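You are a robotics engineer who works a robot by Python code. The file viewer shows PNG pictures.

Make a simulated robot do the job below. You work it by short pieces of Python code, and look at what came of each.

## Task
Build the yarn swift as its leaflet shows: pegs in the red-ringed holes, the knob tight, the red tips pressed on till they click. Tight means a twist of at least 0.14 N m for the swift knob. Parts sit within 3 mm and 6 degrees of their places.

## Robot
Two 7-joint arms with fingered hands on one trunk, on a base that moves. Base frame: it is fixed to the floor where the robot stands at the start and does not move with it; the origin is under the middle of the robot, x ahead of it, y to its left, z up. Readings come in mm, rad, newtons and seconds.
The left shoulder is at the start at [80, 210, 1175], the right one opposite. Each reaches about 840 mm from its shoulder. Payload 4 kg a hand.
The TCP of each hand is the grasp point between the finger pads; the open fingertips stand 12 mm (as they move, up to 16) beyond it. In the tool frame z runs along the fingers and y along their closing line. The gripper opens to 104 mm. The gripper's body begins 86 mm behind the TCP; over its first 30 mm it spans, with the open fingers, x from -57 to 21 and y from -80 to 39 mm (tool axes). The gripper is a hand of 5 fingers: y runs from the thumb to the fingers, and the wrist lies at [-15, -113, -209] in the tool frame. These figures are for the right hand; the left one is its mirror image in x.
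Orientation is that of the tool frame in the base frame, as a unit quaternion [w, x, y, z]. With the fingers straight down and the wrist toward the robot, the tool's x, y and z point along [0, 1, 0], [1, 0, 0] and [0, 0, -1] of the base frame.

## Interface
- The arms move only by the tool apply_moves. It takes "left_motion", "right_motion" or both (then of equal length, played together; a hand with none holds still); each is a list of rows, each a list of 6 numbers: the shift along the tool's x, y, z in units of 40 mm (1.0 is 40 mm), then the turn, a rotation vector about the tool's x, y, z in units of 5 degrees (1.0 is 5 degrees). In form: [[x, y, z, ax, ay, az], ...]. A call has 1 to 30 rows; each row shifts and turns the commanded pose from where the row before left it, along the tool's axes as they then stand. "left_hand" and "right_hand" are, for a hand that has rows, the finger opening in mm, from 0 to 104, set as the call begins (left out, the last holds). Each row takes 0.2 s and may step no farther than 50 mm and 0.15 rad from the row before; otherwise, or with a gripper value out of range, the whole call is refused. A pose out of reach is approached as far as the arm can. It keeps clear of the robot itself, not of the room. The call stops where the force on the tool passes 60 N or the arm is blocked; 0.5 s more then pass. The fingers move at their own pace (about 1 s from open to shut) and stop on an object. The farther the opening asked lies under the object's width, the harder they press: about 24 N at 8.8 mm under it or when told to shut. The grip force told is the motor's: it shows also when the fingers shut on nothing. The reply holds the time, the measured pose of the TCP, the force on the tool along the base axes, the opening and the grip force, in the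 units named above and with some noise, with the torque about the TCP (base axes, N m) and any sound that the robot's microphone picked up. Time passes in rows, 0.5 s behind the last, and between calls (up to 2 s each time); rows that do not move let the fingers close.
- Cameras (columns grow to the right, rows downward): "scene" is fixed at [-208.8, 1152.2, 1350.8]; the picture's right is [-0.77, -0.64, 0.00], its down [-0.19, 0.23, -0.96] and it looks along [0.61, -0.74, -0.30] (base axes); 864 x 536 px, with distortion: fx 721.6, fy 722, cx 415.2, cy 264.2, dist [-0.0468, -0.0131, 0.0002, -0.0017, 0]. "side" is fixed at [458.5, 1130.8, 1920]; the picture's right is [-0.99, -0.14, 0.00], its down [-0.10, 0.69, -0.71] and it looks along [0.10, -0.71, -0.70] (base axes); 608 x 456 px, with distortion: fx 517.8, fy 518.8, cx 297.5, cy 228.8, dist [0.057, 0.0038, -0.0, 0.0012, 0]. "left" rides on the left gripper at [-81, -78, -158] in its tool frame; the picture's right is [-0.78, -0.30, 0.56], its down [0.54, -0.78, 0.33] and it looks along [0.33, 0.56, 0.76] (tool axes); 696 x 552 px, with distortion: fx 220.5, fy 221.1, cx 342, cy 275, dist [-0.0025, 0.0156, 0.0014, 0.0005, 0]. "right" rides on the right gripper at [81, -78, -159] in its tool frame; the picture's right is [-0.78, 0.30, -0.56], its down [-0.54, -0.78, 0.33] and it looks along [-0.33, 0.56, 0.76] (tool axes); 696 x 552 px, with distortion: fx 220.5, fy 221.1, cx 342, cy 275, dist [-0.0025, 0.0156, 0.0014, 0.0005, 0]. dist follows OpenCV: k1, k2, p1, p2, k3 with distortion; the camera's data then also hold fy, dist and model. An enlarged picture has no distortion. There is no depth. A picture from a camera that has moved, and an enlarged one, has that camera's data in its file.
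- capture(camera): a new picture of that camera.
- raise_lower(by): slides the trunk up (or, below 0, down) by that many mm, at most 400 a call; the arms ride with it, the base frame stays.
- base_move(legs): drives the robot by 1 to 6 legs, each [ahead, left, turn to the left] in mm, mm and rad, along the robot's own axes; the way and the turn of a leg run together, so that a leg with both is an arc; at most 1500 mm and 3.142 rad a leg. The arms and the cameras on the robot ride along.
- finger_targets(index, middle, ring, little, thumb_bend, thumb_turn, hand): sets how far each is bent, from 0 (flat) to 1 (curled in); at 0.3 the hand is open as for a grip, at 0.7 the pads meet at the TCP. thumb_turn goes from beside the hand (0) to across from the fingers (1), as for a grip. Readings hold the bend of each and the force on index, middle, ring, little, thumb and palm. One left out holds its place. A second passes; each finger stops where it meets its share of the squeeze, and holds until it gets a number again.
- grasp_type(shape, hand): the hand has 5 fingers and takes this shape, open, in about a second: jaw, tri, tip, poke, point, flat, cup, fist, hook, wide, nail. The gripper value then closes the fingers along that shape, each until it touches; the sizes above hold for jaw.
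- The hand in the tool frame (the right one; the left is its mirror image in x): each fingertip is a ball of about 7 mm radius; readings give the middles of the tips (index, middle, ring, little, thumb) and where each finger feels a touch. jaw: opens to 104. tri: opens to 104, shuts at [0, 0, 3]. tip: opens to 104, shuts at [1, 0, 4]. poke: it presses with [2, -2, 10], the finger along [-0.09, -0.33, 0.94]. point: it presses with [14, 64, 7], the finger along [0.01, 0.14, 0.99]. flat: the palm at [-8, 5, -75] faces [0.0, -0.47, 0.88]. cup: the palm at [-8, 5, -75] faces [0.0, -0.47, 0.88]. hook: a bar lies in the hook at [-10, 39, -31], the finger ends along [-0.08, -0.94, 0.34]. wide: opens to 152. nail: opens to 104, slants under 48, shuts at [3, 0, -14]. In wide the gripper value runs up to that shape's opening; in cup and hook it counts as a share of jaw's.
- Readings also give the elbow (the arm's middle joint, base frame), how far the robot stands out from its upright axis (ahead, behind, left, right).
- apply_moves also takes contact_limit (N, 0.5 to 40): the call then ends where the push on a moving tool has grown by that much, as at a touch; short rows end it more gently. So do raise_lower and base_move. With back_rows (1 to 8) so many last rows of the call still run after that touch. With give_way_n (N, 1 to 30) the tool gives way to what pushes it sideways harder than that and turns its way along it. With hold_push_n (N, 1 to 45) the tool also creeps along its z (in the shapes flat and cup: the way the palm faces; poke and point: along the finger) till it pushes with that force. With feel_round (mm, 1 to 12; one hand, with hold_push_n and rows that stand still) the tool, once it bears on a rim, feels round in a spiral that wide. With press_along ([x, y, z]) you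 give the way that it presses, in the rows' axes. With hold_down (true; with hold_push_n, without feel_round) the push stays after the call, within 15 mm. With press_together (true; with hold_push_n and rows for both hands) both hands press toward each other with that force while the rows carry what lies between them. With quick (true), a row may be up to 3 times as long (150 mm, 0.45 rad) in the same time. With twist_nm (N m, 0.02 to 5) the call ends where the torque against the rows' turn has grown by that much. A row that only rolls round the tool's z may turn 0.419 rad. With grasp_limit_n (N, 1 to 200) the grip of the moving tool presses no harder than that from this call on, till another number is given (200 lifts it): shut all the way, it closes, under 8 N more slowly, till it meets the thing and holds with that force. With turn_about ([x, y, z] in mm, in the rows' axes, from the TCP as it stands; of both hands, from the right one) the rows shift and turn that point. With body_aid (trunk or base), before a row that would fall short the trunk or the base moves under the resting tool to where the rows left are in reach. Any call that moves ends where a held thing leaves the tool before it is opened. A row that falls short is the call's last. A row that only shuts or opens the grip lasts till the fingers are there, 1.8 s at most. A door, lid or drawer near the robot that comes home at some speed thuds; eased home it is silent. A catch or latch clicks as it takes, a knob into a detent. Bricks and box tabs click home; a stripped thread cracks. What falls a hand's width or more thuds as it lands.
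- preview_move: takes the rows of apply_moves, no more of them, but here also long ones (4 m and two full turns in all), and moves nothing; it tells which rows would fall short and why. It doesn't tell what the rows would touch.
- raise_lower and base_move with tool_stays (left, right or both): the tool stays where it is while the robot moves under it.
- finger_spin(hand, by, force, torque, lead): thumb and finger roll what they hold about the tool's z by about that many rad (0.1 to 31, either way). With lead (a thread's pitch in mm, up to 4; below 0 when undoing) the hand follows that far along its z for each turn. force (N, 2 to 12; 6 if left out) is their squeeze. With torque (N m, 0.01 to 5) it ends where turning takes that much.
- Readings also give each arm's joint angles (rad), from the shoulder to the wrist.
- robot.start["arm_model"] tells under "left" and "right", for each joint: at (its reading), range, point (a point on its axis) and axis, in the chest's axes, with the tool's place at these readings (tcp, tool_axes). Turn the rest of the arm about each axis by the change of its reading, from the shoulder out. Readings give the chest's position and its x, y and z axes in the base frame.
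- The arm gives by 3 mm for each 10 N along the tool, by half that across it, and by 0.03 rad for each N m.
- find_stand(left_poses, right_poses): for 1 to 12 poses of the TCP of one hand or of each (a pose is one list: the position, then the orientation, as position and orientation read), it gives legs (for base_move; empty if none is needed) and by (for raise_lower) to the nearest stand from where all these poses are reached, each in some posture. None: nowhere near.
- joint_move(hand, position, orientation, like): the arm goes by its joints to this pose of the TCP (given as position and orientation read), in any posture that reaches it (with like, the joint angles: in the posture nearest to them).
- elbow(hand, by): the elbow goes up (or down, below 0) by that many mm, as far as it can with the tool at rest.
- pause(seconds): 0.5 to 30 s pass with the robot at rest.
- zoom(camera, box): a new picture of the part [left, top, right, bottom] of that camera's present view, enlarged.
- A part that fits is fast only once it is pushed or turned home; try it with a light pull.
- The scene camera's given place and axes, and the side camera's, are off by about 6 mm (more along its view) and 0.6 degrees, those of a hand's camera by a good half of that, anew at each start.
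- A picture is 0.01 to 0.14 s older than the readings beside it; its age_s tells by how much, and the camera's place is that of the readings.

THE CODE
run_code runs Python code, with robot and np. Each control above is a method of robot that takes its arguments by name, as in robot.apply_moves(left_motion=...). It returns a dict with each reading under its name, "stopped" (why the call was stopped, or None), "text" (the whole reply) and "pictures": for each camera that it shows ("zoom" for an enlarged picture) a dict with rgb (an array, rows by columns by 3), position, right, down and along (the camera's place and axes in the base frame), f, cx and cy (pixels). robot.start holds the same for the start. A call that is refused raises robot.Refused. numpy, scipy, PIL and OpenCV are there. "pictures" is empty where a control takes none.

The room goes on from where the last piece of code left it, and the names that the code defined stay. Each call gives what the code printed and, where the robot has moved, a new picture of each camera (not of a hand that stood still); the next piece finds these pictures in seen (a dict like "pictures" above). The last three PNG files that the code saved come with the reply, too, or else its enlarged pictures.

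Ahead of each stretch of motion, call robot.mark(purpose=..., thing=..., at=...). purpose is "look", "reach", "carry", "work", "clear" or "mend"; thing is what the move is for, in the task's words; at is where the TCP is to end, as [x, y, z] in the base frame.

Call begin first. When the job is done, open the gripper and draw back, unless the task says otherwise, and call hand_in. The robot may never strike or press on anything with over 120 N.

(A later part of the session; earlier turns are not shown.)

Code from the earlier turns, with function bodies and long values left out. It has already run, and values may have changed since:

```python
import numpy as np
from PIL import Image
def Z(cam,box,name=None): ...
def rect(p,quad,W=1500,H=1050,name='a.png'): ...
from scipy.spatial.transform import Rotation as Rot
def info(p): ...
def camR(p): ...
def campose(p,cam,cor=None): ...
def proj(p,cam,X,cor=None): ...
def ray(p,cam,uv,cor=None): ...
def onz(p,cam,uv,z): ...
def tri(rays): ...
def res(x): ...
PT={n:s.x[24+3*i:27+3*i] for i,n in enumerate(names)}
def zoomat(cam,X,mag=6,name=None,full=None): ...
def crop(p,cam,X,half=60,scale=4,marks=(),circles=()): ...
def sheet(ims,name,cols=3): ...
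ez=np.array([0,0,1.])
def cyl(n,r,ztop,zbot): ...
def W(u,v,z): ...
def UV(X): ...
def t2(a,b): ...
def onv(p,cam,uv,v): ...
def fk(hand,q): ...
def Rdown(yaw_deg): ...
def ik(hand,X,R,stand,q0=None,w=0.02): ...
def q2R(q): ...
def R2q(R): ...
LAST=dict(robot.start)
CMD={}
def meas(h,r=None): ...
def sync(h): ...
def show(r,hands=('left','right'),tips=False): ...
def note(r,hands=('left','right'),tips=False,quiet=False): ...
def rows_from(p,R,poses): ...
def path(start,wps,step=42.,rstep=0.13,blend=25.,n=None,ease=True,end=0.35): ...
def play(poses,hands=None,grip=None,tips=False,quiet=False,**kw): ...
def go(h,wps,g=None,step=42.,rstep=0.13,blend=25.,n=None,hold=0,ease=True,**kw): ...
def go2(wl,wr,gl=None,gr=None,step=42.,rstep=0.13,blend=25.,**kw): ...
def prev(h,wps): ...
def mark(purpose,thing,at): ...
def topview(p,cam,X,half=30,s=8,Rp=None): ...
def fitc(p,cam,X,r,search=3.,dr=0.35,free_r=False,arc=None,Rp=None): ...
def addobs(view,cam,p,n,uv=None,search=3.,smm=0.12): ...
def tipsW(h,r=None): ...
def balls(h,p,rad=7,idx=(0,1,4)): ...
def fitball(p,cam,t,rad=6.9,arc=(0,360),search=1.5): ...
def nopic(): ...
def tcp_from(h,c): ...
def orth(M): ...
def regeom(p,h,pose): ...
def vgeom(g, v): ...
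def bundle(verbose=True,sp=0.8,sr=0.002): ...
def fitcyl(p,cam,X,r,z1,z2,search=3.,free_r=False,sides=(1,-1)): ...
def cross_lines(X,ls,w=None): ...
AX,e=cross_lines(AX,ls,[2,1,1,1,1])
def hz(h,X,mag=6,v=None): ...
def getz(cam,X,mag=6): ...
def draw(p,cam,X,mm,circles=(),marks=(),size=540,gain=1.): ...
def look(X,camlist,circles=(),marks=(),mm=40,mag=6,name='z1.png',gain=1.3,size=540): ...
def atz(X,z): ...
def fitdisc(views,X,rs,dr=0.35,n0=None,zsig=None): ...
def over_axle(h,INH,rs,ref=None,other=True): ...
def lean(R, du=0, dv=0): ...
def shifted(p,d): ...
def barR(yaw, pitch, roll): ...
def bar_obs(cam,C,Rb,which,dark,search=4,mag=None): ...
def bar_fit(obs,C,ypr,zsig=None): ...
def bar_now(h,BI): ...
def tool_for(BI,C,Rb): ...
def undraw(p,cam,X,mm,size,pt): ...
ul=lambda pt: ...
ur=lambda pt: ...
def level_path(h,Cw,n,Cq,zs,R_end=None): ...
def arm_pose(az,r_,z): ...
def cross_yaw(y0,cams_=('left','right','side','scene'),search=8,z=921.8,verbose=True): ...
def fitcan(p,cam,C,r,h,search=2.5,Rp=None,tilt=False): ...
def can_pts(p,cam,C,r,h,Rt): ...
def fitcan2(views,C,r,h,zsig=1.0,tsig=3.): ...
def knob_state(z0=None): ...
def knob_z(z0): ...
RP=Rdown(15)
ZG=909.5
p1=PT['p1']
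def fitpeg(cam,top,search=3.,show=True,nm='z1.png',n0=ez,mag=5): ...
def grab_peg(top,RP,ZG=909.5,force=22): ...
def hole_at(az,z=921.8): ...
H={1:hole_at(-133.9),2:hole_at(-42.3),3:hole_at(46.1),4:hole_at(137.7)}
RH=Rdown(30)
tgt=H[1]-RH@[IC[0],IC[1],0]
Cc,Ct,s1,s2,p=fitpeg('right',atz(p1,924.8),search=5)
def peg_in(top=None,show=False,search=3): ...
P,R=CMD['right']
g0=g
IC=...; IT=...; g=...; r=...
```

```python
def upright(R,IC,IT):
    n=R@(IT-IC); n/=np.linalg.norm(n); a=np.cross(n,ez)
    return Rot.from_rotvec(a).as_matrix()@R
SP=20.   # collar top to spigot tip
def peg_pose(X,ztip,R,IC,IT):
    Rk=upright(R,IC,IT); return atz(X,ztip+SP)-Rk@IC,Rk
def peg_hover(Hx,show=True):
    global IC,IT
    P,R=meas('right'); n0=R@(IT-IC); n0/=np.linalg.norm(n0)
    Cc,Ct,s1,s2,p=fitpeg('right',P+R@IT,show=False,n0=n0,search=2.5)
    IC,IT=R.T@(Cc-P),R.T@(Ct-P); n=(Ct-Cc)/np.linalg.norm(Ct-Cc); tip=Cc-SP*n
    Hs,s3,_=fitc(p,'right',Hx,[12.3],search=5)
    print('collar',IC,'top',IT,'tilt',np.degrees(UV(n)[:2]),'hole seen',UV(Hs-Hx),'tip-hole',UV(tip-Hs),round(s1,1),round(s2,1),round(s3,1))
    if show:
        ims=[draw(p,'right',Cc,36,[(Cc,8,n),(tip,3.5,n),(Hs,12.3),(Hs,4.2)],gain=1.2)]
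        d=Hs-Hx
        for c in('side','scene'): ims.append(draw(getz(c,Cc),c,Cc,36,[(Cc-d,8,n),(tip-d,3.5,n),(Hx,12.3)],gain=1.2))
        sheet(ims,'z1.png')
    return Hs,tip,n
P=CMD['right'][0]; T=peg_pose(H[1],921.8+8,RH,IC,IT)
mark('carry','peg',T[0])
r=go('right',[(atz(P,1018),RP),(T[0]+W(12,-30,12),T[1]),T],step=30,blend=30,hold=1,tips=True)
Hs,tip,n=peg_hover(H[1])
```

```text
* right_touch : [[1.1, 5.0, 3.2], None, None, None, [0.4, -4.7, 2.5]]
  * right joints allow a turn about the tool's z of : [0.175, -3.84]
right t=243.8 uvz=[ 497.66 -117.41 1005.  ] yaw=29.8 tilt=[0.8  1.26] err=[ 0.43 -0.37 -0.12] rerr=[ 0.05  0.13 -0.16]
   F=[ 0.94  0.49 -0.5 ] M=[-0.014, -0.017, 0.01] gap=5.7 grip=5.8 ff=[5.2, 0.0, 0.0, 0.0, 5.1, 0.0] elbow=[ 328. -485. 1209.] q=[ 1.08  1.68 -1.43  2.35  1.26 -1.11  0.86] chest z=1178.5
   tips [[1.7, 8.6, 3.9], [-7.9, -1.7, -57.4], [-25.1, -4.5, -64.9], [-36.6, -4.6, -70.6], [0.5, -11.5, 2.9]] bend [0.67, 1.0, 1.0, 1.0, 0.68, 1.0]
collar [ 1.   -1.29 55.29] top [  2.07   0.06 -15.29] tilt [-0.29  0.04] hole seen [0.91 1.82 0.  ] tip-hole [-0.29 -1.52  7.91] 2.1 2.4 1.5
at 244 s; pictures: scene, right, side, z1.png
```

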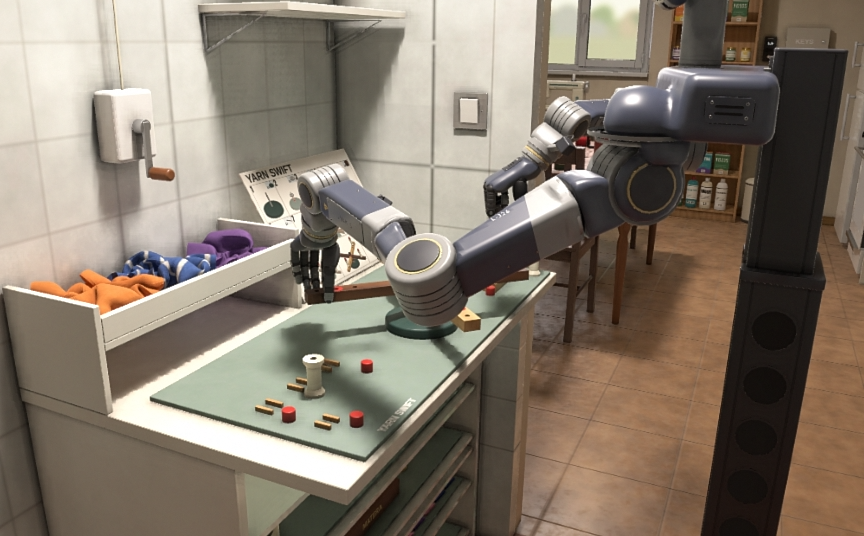

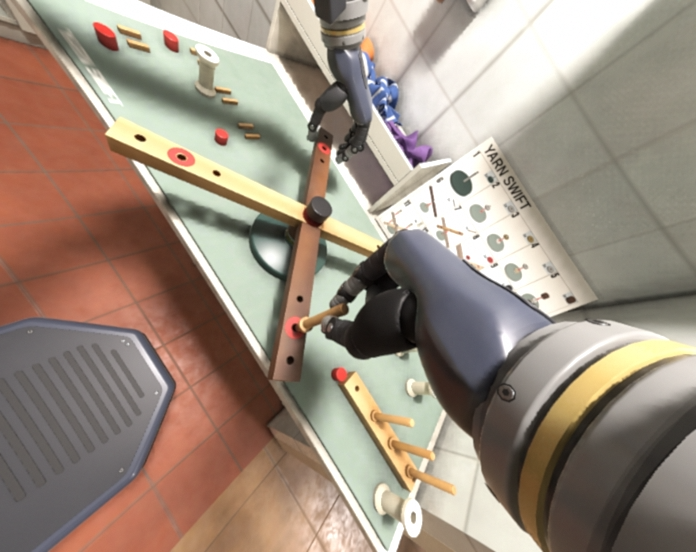

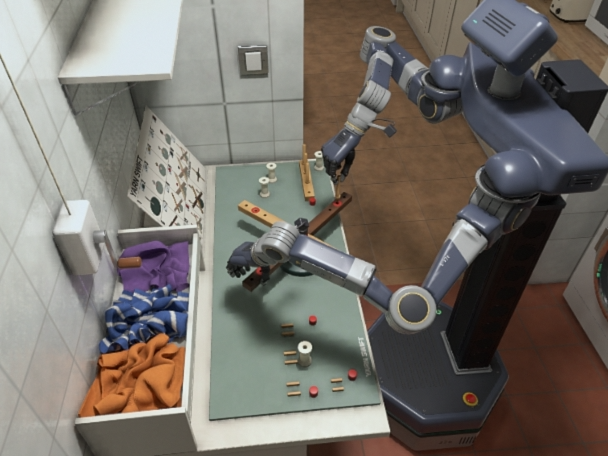

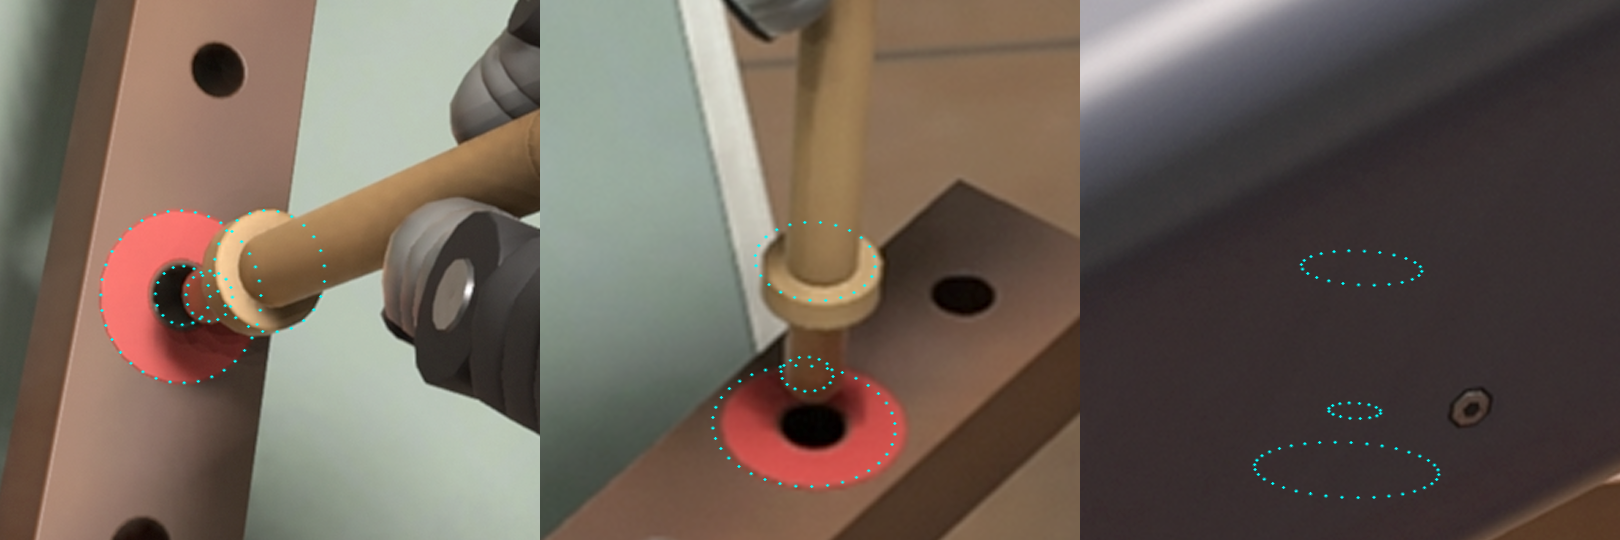

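```python
def peg_insert(Hs,tip,n,lim=6,extra=np.zeros(3),zs=(4.5,2,-1,-4,-8,-12,-15,-18)):
    sync('right'); P,R=CMD['right']
    poses=[peg_pose(Hs+extra,921.8+z,R,IC,IT) for z in zs]
    mark('work','peg',poses[-1][0])
    return play({'right':poses},contact_limit=lim,tips=True)
r=peg_insert(Hs,tip,n,extra=W(-0.1,0,0))
P,R=meas('right'); Cc=P+R@IC; print('collar top at',UV(Cc))
L=look(atz(H[1],930),['right','side'],circles=[(atz(H[1]+W(-1.3,0,0),925.8),8)],mm=36)
```

```text
* right_touch : [[1.0, 5.3, 3.7], None, None, None, [1.3, -5.4, 2.7]]
  * right joints allow a turn about the tool's z of : [1.92, -3.84]
right t=245.7 uvz=[ 498.98 -116.19  980.  ] yaw=29.8 tilt=[0.78 1.42] err=[ 0.76 -0.25  0.91] rerr=[ 0.12 -0.27  0.  ]
   F=[-0.53 -0.08  0.3 ] M=[0.034, -0.029, -0.01] gap=5.7 grip=5.5 ff=[5.1, 0.0, 0.0, 0.0, 5.3, 0.0] elbow=[ 335. -485. 1189.] q=[ 1.07  1.62 -1.54  2.35  1.13 -1.08  0.89] chest z=1178.6
   tips [[1.7, 8.6, 3.9], [-7.9, -1.7, -57.4], [-25.1, -4.5, -64.9], [-36.6, -4.6, -70.6], [0.5, -11.5, 2.9]] bend [0.67, 1.0, 1.0, 1.0, 0.68, 1.0]
collar top at [ 498.13 -114.59  924.71]
at 246 s; pictures: scene, right, side, z1.png
```

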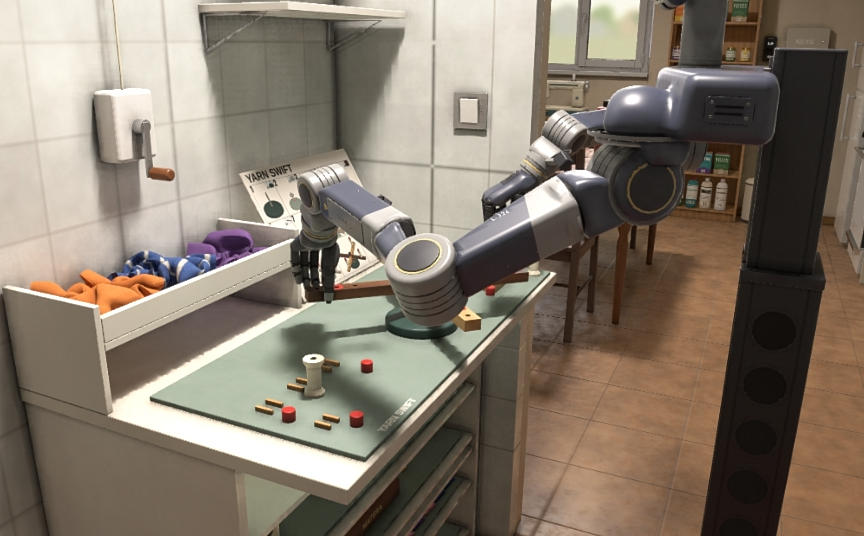

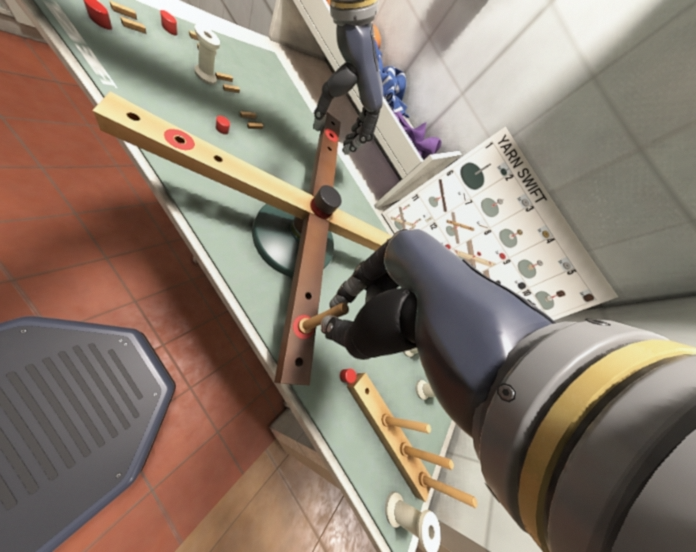

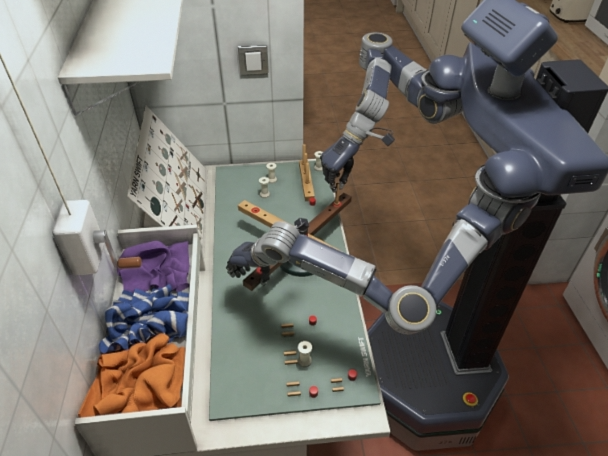

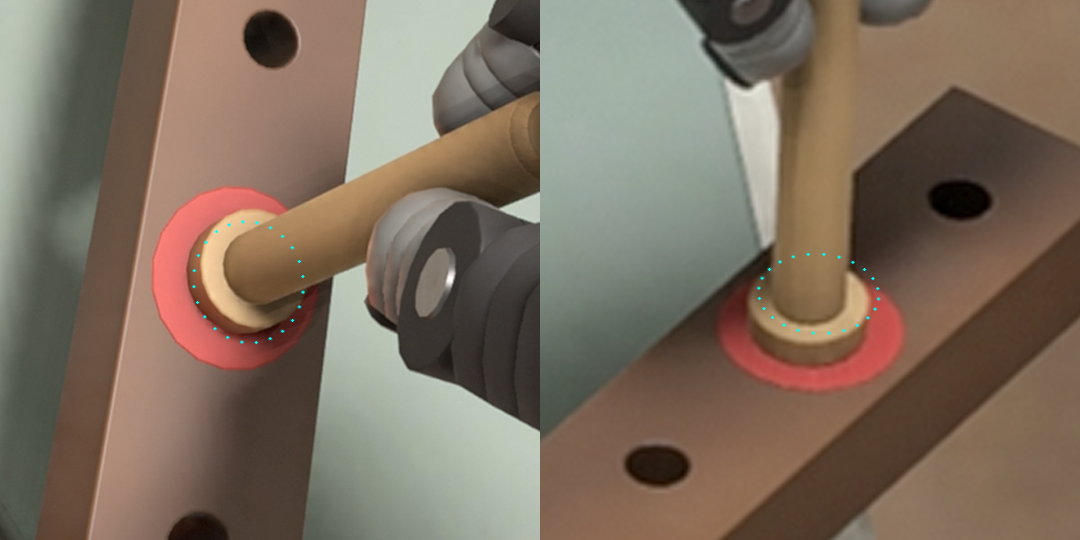

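```python
def arm_z(az,cam='side',z0=921.8,r_=199.5):
    """height of the arm top at its outer hole, from one camera"""
    X=atz(AX,z0)+W(r_*np.cos(np.radians(az)),r_*np.sin(np.radians(az)),0); p=getz(cam,X)
    C,s_,_=fitc(p,cam,X,[4.25],search=9); o,_=campose(p,cam); d=C-o
    f=lambda t:np.linalg.norm((o+t*d-AX)[:2])-r_
    from scipy.optimize import newton
    Xx=o+newton(f,1.0)*d; u=UV(Xx-AX); return round(Xx[2],1),round(np.degrees(np.arctan2(u[1],u[0])),2),round(s_,1)
print('before',arm_z(-134.3))
P,R=CMD['right']
r=play({'right':[(P-[0,0,z],R) for z in(1,2,3,4,5,6,7,8)]},contact_limit=5,tips=True)
P,R=meas('right'); Cc=P+R@IC; print('collar top at',UV(Cc)); print('after',arm_z(-134.3))
L=look(atz(H[1],926),['right','side'],mm=30)
```

```text
before (np.float64(919.0), np.float64(-134.11), np.float64(2.7))
  * right_touch : [[0.9, 3.9, 3.8], None, None, None, [0.3, -5.8, 3.2]]
  * right joints allow a turn about the tool's z of : [1.92, -3.84]
right t=247.8 uvz=[ 497.22 -117.51  971.6 ] yaw=29.8 tilt=[0.94 1.44] err=[-1.   -1.57  0.51] rerr=[ 0.14 -0.43 -0.  ]
   F=[-2.97 -1.64  3.4 ] M=[-0.003, 0.032, -0.02] gap=7.4 grip=5.8 ff=[4.2, 0.0, 0.0, 0.0, 7.0, 0.0] elbow=[ 333. -481. 1184.] q=[ 1.07  1.59 -1.58  2.35  1.08 -1.07  0.9 ] chest z=1178.6
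   tips [[1.7, 8.6, 3.9], [-7.9, -1.7, -57.4], [-25.1, -4.5, -64.9], [-36.6, -4.6, -70.6], [0.1, -11.1, 2.6]] bend [0.69, 1.0, 1.0, 1.0, 0.67, 1.0]
collar top at [ 496.52 -115.89  916.31]
after (np.float64(925.4), np.float64(-134.14), np.float64(1.0))
at 248 s; pictures: scene, right, side, z1.png
```

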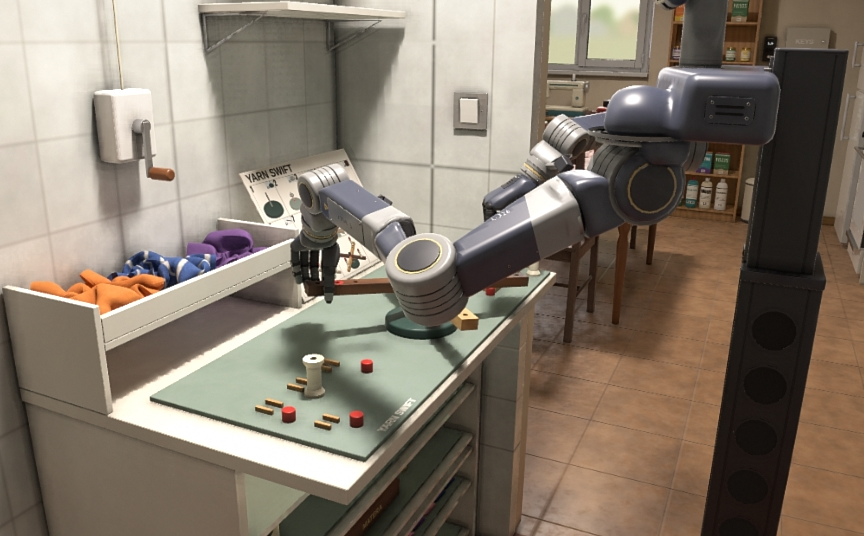

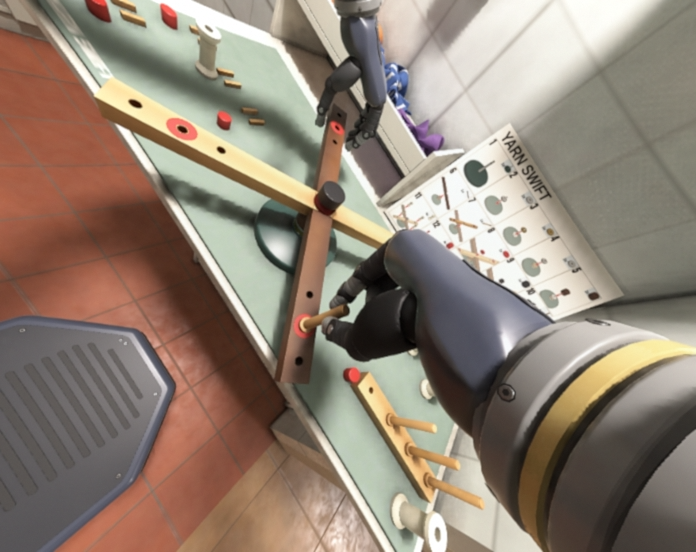

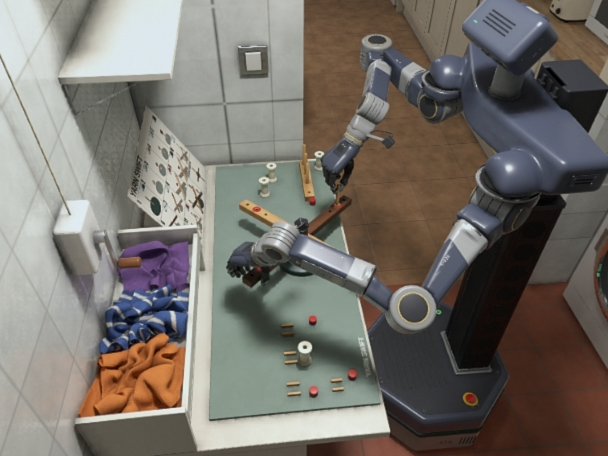

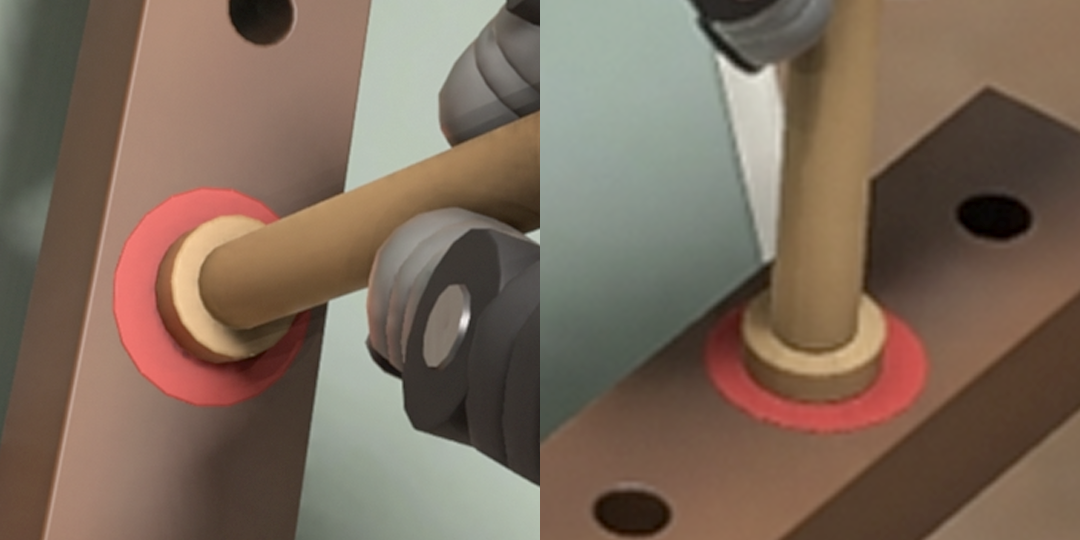

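```python
def seat_gap(Hx,z0,cams_=('right','side'),name='z1.png',search=6):
    rr=[];rc=[];ims=[];ps={}
    for cam in cams_:
        X=atz(Hx,z0); p=getz(cam,X+[0,0,4]); ps[cam]=p
        A,s1,_=fitc(p,cam,X,[12.3],search=search)
        B,_,s2=fitcan(p,cam,A+[0,0,4.5],8,4,search=2.5)
        o,_=campose(p,cam); d=(B-o); dh=d[:2]/np.linalg.norm(d[:2]); t=np.linalg.norm(d[:2])/abs(d[2])
        along=(B-A)[:2]@dh; lat=(B-A)[:2]@np.array([-dh[1],dh[0]])
        print(cam,'ring',UV(A-Hx)[:2],round(s1,1),'collar top above ring',round(4.5+along/t,2),'lateral',round(lat,2),round(s2,1))
        ims.append(draw(p,cam,A+[0,0,3],20,[(A,12.3),(B,8),(B-4*ez,8)],gain=1.3,size=600))
    sheet(ims,name)
seat_gap(H[1],913)
# the same measure on a peg that rests on its collar in the rack
p=getz('side',atz(PT['p3'],852)); Image.fromarray(draw(p,'side',atz(PT['p3'],852),20,size=600,gain=1.3)).save('z2.png')
show(LAST,('left',))
```

```text
right ring [-0.72  0.  ] 1.7 collar top above ring 5.37 lateral 0.08 2.1
side ring [-1.34  0.19] 1.0 collar top above ring 4.48 lateral 0.36 1.4
  * right_touch : [[0.9, 3.9, 3.8], None, None, None, [0.3, -5.8, 3.2]]
  * right joints allow a turn about the tool's z of : [1.92, -3.84]
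left t=247.8 uvz=[744.57 128.57 917.7 ] yaw=-47.0 tilt=[-0.22 -0.06] err=[-0.06  0.37  0.7 ] rerr=[-0.06  0.22 -0.19]
   F=[-0.39 -0.32  0.2 ] M=[-0.029, -0.075, 0.01] gap=44.3 grip=0.1 ff=[0.0, 0.0, 0.0, 0.0, 0.0, 0.1] elbow=[ 424.  378. 1059.] q=[ 0.59  1.19 -1.18  1.21  1.28 -1.16 -0.35] chest z=1178.6
at 248 s; pictures: z1.png, z2.png
```

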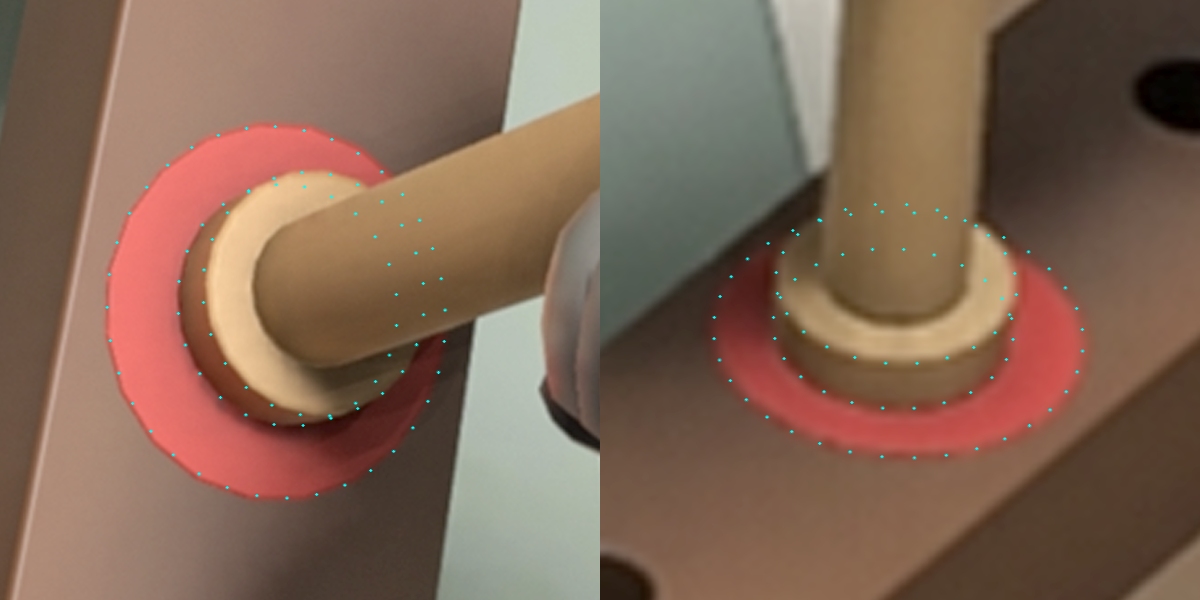

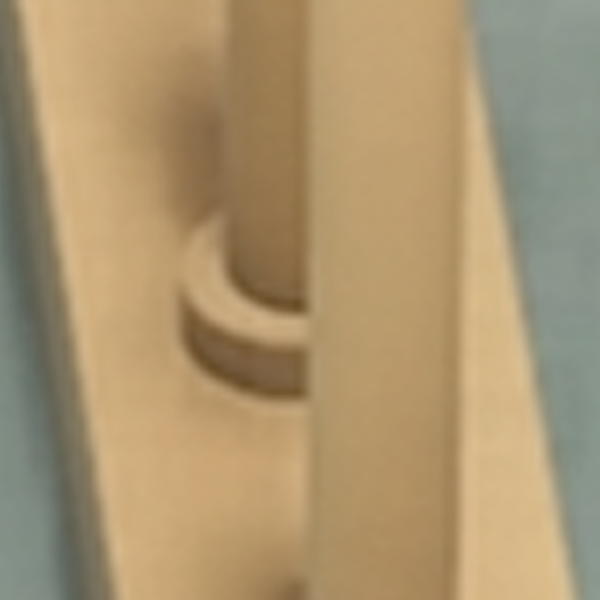

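```python
sync('right'); sync('left'); P,R=CMD['right']
mark('clear','peg',atz(P,1025))
Q=P+W(1.5,1.2,0)
play({'right':[(Q+[0,0,4],R),(Q+[0,0,8],R)]},quiet=True)
play({'right':[CMD['right']]},grip={'right':26},quiet=True)
SL=PT['sL']; Pl,Rl=CMD['left']
p2=PT['p2']; mark('reach','second peg',atz(p2,ZG))
r=go2([(atz(Pl,985),Rl),(atz(SL,985),Rdown(-15))],[(atz(Q,1028),R),(atz(p2,990)+W(-8,30,0),RP),(atz(p2,940),RP)],step=32,blend=20)
Cc,Ct,s1,s2,p=fitpeg('right',atz(p2,924.8),name if False else 3.,nm='z2.png') if False else fitpeg('right',atz(p2,924.8),nm='z2.png'); print(UV(Cc-p2),UV(Ct-p2),s1,s2)
seat_gap(H[1],921.8,('side','scene'))
```

```text
* left joints allow a turn about the tool's z of : [2.618, -3.142]
  * right joints allow a turn about the tool's z of : [2.443, -3.316]
left t=252.8 uvz=[638.27 333.29 983.8 ] yaw=-14.9 tilt=[0.14 0.22] err=[ 0.87  1.4  -1.2 ] rerr=[ 0.22 -0.14  0.12]
   F=[ 0.87 -0.21  0.  ] M=[0.012, 0.007, 0.01] gap=44.3 grip=0.1 ff=[0.0, 0.0, 0.1, 0.0, 0.0, 0.1] elbow=[ 281.  473. 1054.] q=[ 1.24  1.17 -1.13  1.71  1.17 -1.39  0.03] chest z=1179.9
right t=252.8 uvz=[ 561.6  -305.49  940.6 ] yaw=15.3 tilt=[-0.41  0.08] err=[1.76 2.   0.6 ] rerr=[0.08 0.41 0.33]
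   F=[-0.46 -0.61 -0.4 ] M=[-0.032, -0.003, -0.01] gap=26.9 grip=0.0 ff=[0.0, 0.0, 0.0, 0.0, 0.0, 0.0] elbow=[ 203. -512. 1151.] q=[ 1.52  1.48 -1.63  2.02  1.29 -0.94  0.29] chest z=1179.9
[  1.25   0.18 -70.76] [ 1.55  0.11 -0.16] 1.711169399844014 1.4338503771779845
side ring [-0.18 -0.28] 1.2 collar top above ring 4.2 lateral 0.37 1.4
scene ring [ 0.35 -1.22] 1.2 collar top above ring 3.93 lateral 0.37 1.7
at 253 s; pictures: scene, right, left, side, z2.png, z1.png
```

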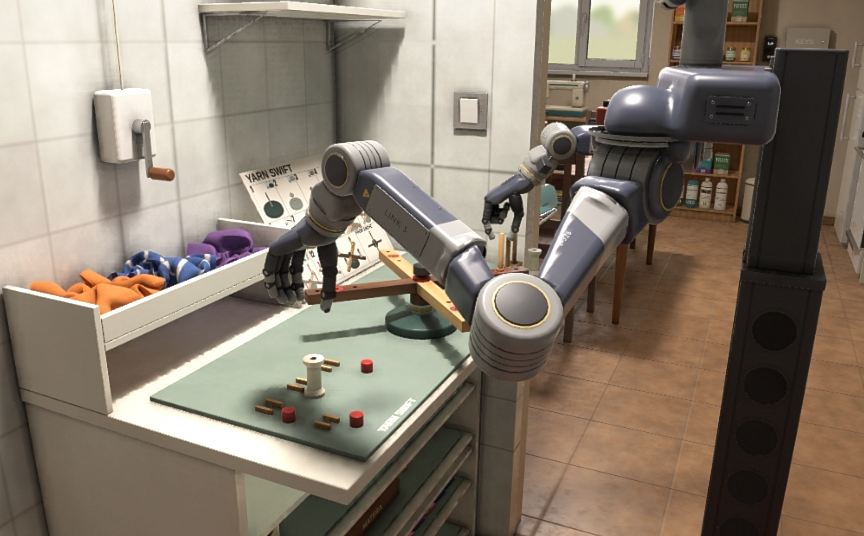

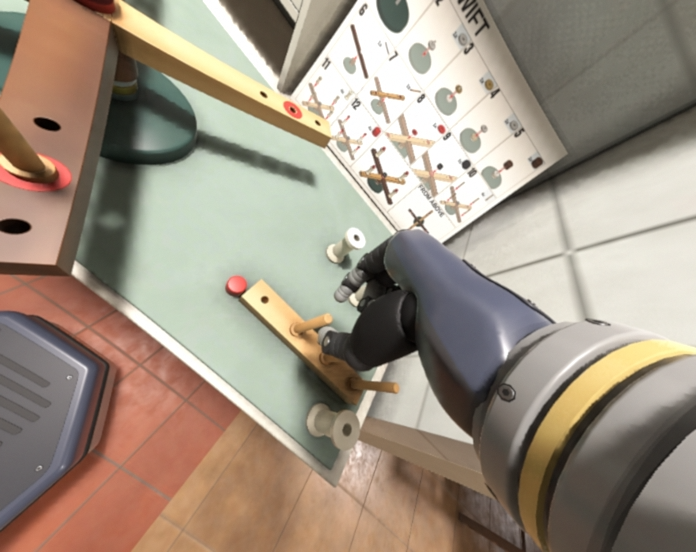

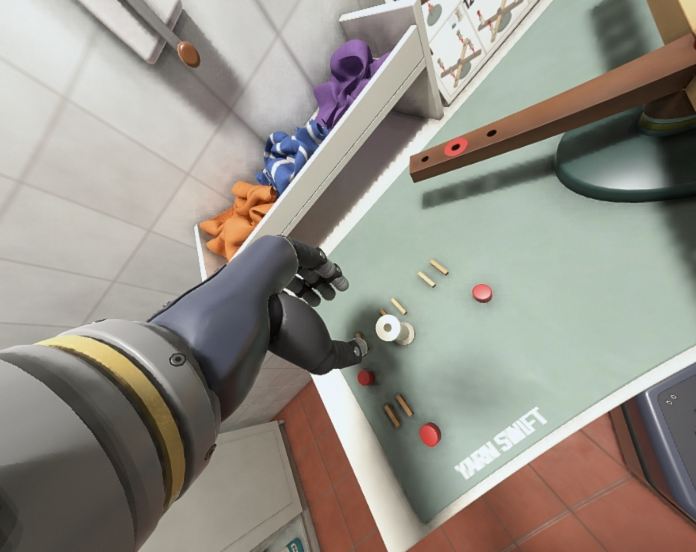

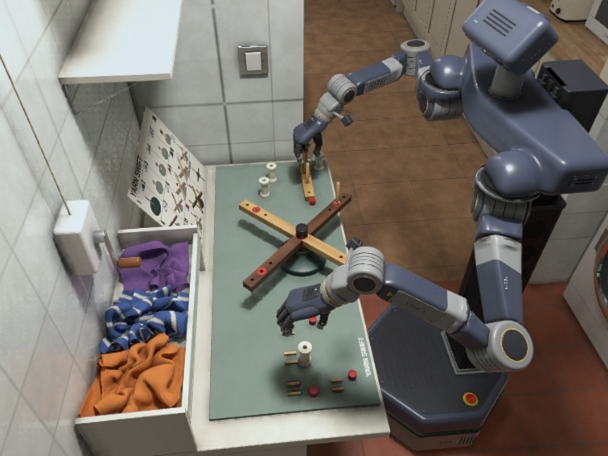

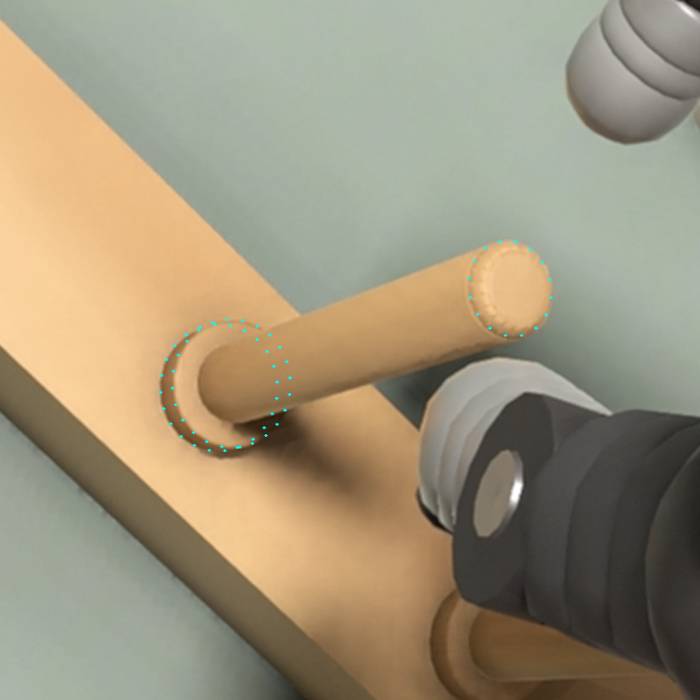

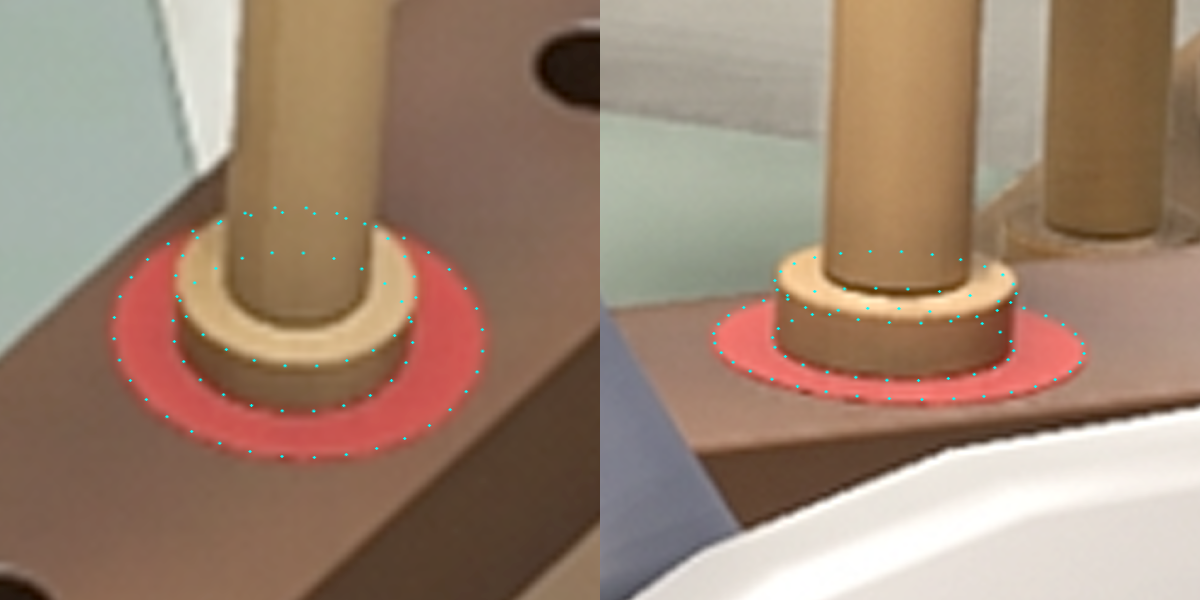

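```python
p=getz('scene',atz(AX,925)); Image.fromarray(draw(p,'scene',atz(AX,920),42,[(atz(AX,928),10),(atz(AX,948.4),17)],size=900,gain=1.8)).save('z2.png')
def grab_peg(top,RP,ZG=909.5,force=6):
    global IC,IT
    sync('right'); G=atz(top,ZG)-RP@[0.9,-0.5,0]
    go('right',[(G+[0,0,12],RP),(G,RP)],g=18,step=13,hold=1,quiet=True)
    for k in range(3):
        IC,IT,g=peg_in(top); d=np.array([g[0]-0.9,g[1]+0.5,0])
        if abs(d[0])<0.8 and abs(d[1])<2: break
        sync('right'); P,R=CMD['right']
        play({'right':[(P+R@(d*0.6),R)]},quiet=True)
    r=play({'right':[CMD['right']]},grip={'right':0},grasp_limit_n=force,tips=True)
    IC,IT,g=peg_in(top,show=True); t=np.array(r['right_fingertips']); off=g[0]-(t[0,0]+t[4,0])/2; print('off the pinch line',round(off,2))
    return abs(off)<1.2 and not r['stopped']
ok=grab_peg(atz(Ct,924.8),RP); print(ok)
```

```text
collar [ 1.74  0.12 54.79] top [  1.03   0.6  -15.8 ] at grip [1.22 0.47] 1.8 2.1
  * left_mean force : [-0.25, 0.24, 0.29]
  * right_mean force : [-0.21, -0.02, 0.2]
  * right_touch : [[1.3, 4.5, 3.8], None, None, None, [1.7, -5.2, 2.5]]
  * right joints allow a turn about the tool's z of : [2.443, -3.316]
right t=255.3 uvz=[ 559.97 -309.21  909.2 ] yaw=14.9 tilt=[ 0.17 -0.32] err=[-2.13 -1.09 -0.3 ] rerr=[-0.32 -0.17 -0.08]
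   F=[-0.29 -0.34 -0.6 ] M=[0.022, 0.005, -0.01] gap=8.2 grip=5.6 ff=[4.6, 0.0, 0.0, 0.0, 4.5, 0.0] elbow=[ 197. -507. 1129.] q=[ 1.54  1.4  -1.71  2.    1.18 -0.89  0.29] chest z=1180.0
   tips [[0.6, 9.9, 4.5], [-9.3, -2.5, -50.8], [-24.3, -7.1, -59.3], [-35.0, -7.7, -64.8], [0.4, -10.9, 1.9]] bend [0.68, 0.95, 0.97, 0.99, 0.67, 1.0]
collar [ 1.49 -0.89 54.99] top [  1.8    1.13 -15.61] at grip [1.72 0.59] 1.5 2.1
off the pinch line 1.22
False
at 255 s; pictures: scene, right, side, z2.png, z1.png
```

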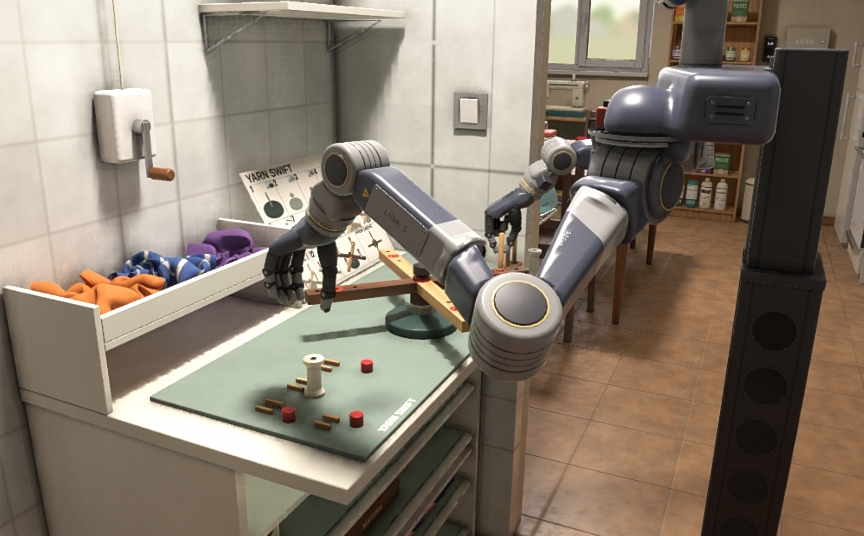

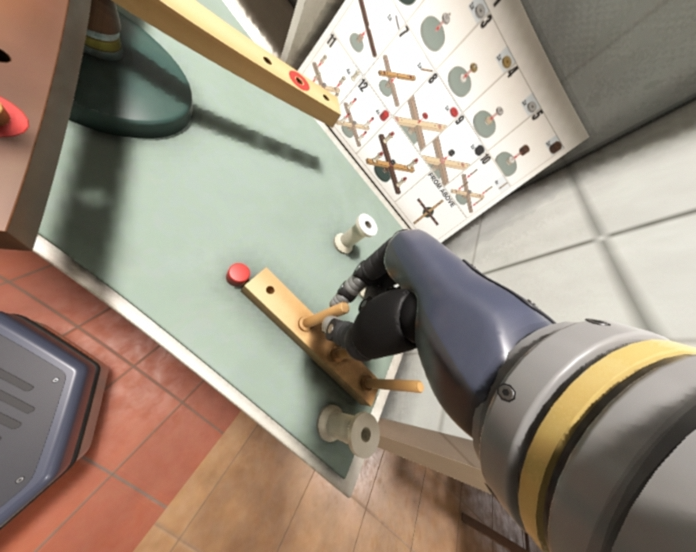

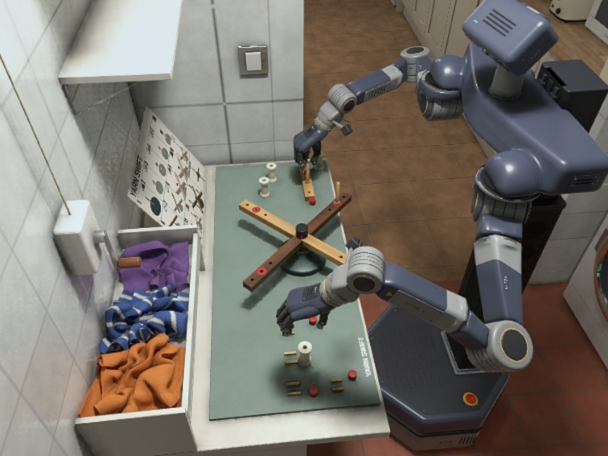

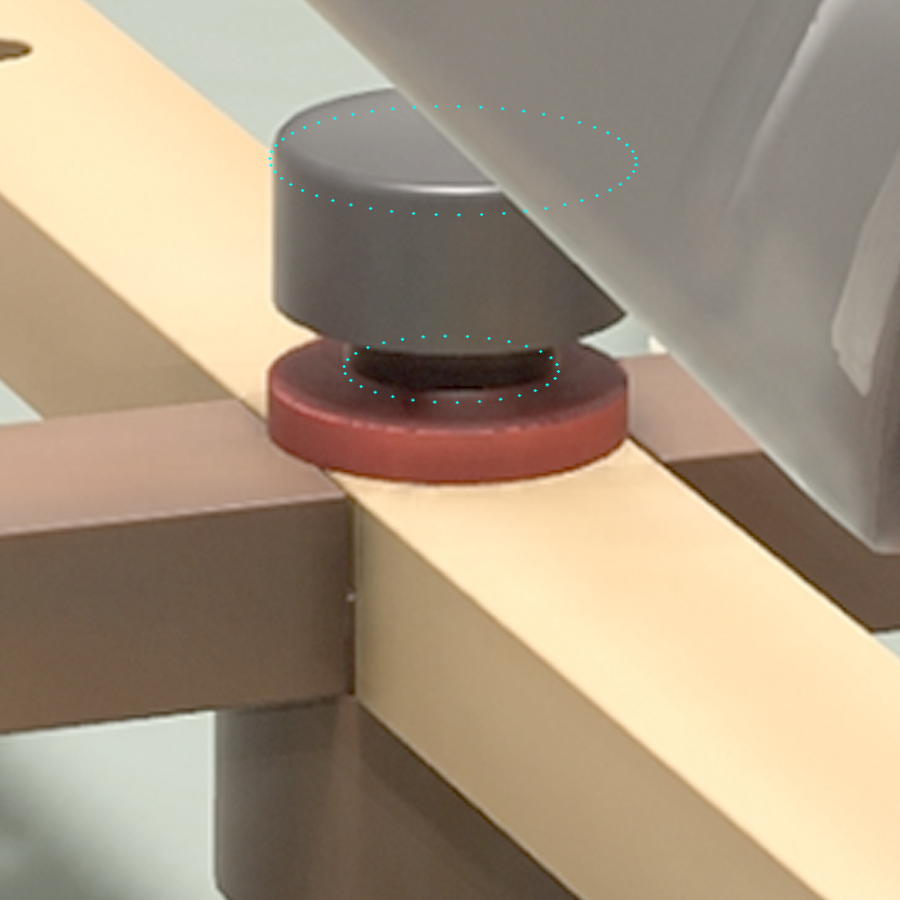

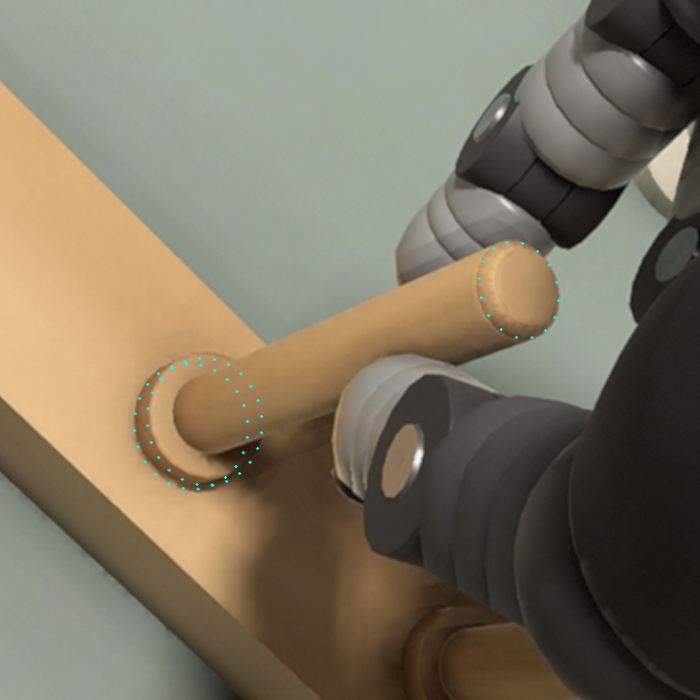

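```python
def ring_pos(k,cams_=('side','scene')):
    out=[]
    for cam in cams_:
        p=getz(cam,H[k]); A,s1,_=fitc(p,cam,H[k],[4.2,12.3],search=6); print('ring',k,cam,UV(A-H[k])[:2],round(s1,1))
        if s1>1.9: out.append(A)
    return out
def lift_peg():
    global IC,IT
    P,R=CMD['right']; g0=IT[0]+(IC[0]-IT[0])*0.27
    r=play({'right':[(P+[0,0,z],R) for z in(2,6,12,20,29)]},quiet=True)
    IC,IT,g=peg_in(show=True); print('creep',round(g[0]-g0,2),r['stopped'],r['right_finger forces'])
    return not r['stopped'] and abs(g[0]-g0)<0.7 and abs(g[0]-0.9)<1.6
a=ring_pos(3,('side',)); 
if a: H[3]=a[0]
RH=Rdown(30); mark('carry','second peg',atz(H[3],1005))
if lift_peg():
    P=CMD['right'][0]; T=peg_pose(H[3],921.8+8,RH,IC,IT)
    r=go('right',[(atz(P,1030)+W(10,15,0),RP),(atz(AX,1052)+W(45,-20,0),Rdown(25)),(T[0]+W(-12,-25,14),T[1]),T],step=38,blend=40,hold=1,tips=True)
    Hs,tip,n=peg_hover(H[3])
```

```text
ring 3 side [ 0.77 -0.11] 2.6
collar [ 0.57  0.58 55.  ] top [  1.74   1.38 -15.61] at grip [1.43 1.17] 1.6 2.1
creep -0.29 None [4.4, 0.1, 0.1, 0.0, 4.5, 0.1]
  * right_touch : [[1.6, 5.0, 4.1], None, None, None, [1.4, -5.4, 3.5]]
  * right joints allow a turn about the tool's z of : [1.396, -1.222]
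right t=261.6 uvz=[ 724.37  118.38 1003.4 ] yaw=29.7 tilt=[0.23 0.69] err=[-0.66 -0.55 -1.37] rerr=[-0.47 -0.14 -0.26]
   F=[ 0.12 -0.34  0.3 ] M=[-0.027, 0.017, 0.03] gap=8.1 grip=5.8 ff=[4.4, 0.0, 0.1, 0.0, 4.3, 0.0] elbow=[ 509. -229. 1199.] q=[-0.01  1.64 -1.56  1.07  1.25 -1.07  0.66] chest z=1178.4
   tips [[0.6, 9.9, 4.5], [-9.1, -2.2, -58.5], [-25.4, -4.1, -66.5], [-37.1, -5.4, -70.9], [1.2, -11.1, 2.9]] bend [0.68, 1.0, 1.0, 1.0, 0.67, 1.0]
collar [ 2.43 -1.08 54.98] top [  2.3    1.67 -15.6 ] tilt [1.76 0.33] hole seen [0.56 0.83 0.  ] tip-hole [-4.06 -1.15  6.65] 2.0 2.1 1.5
at 262 s; pictures: scene, right, side, z1.png
```

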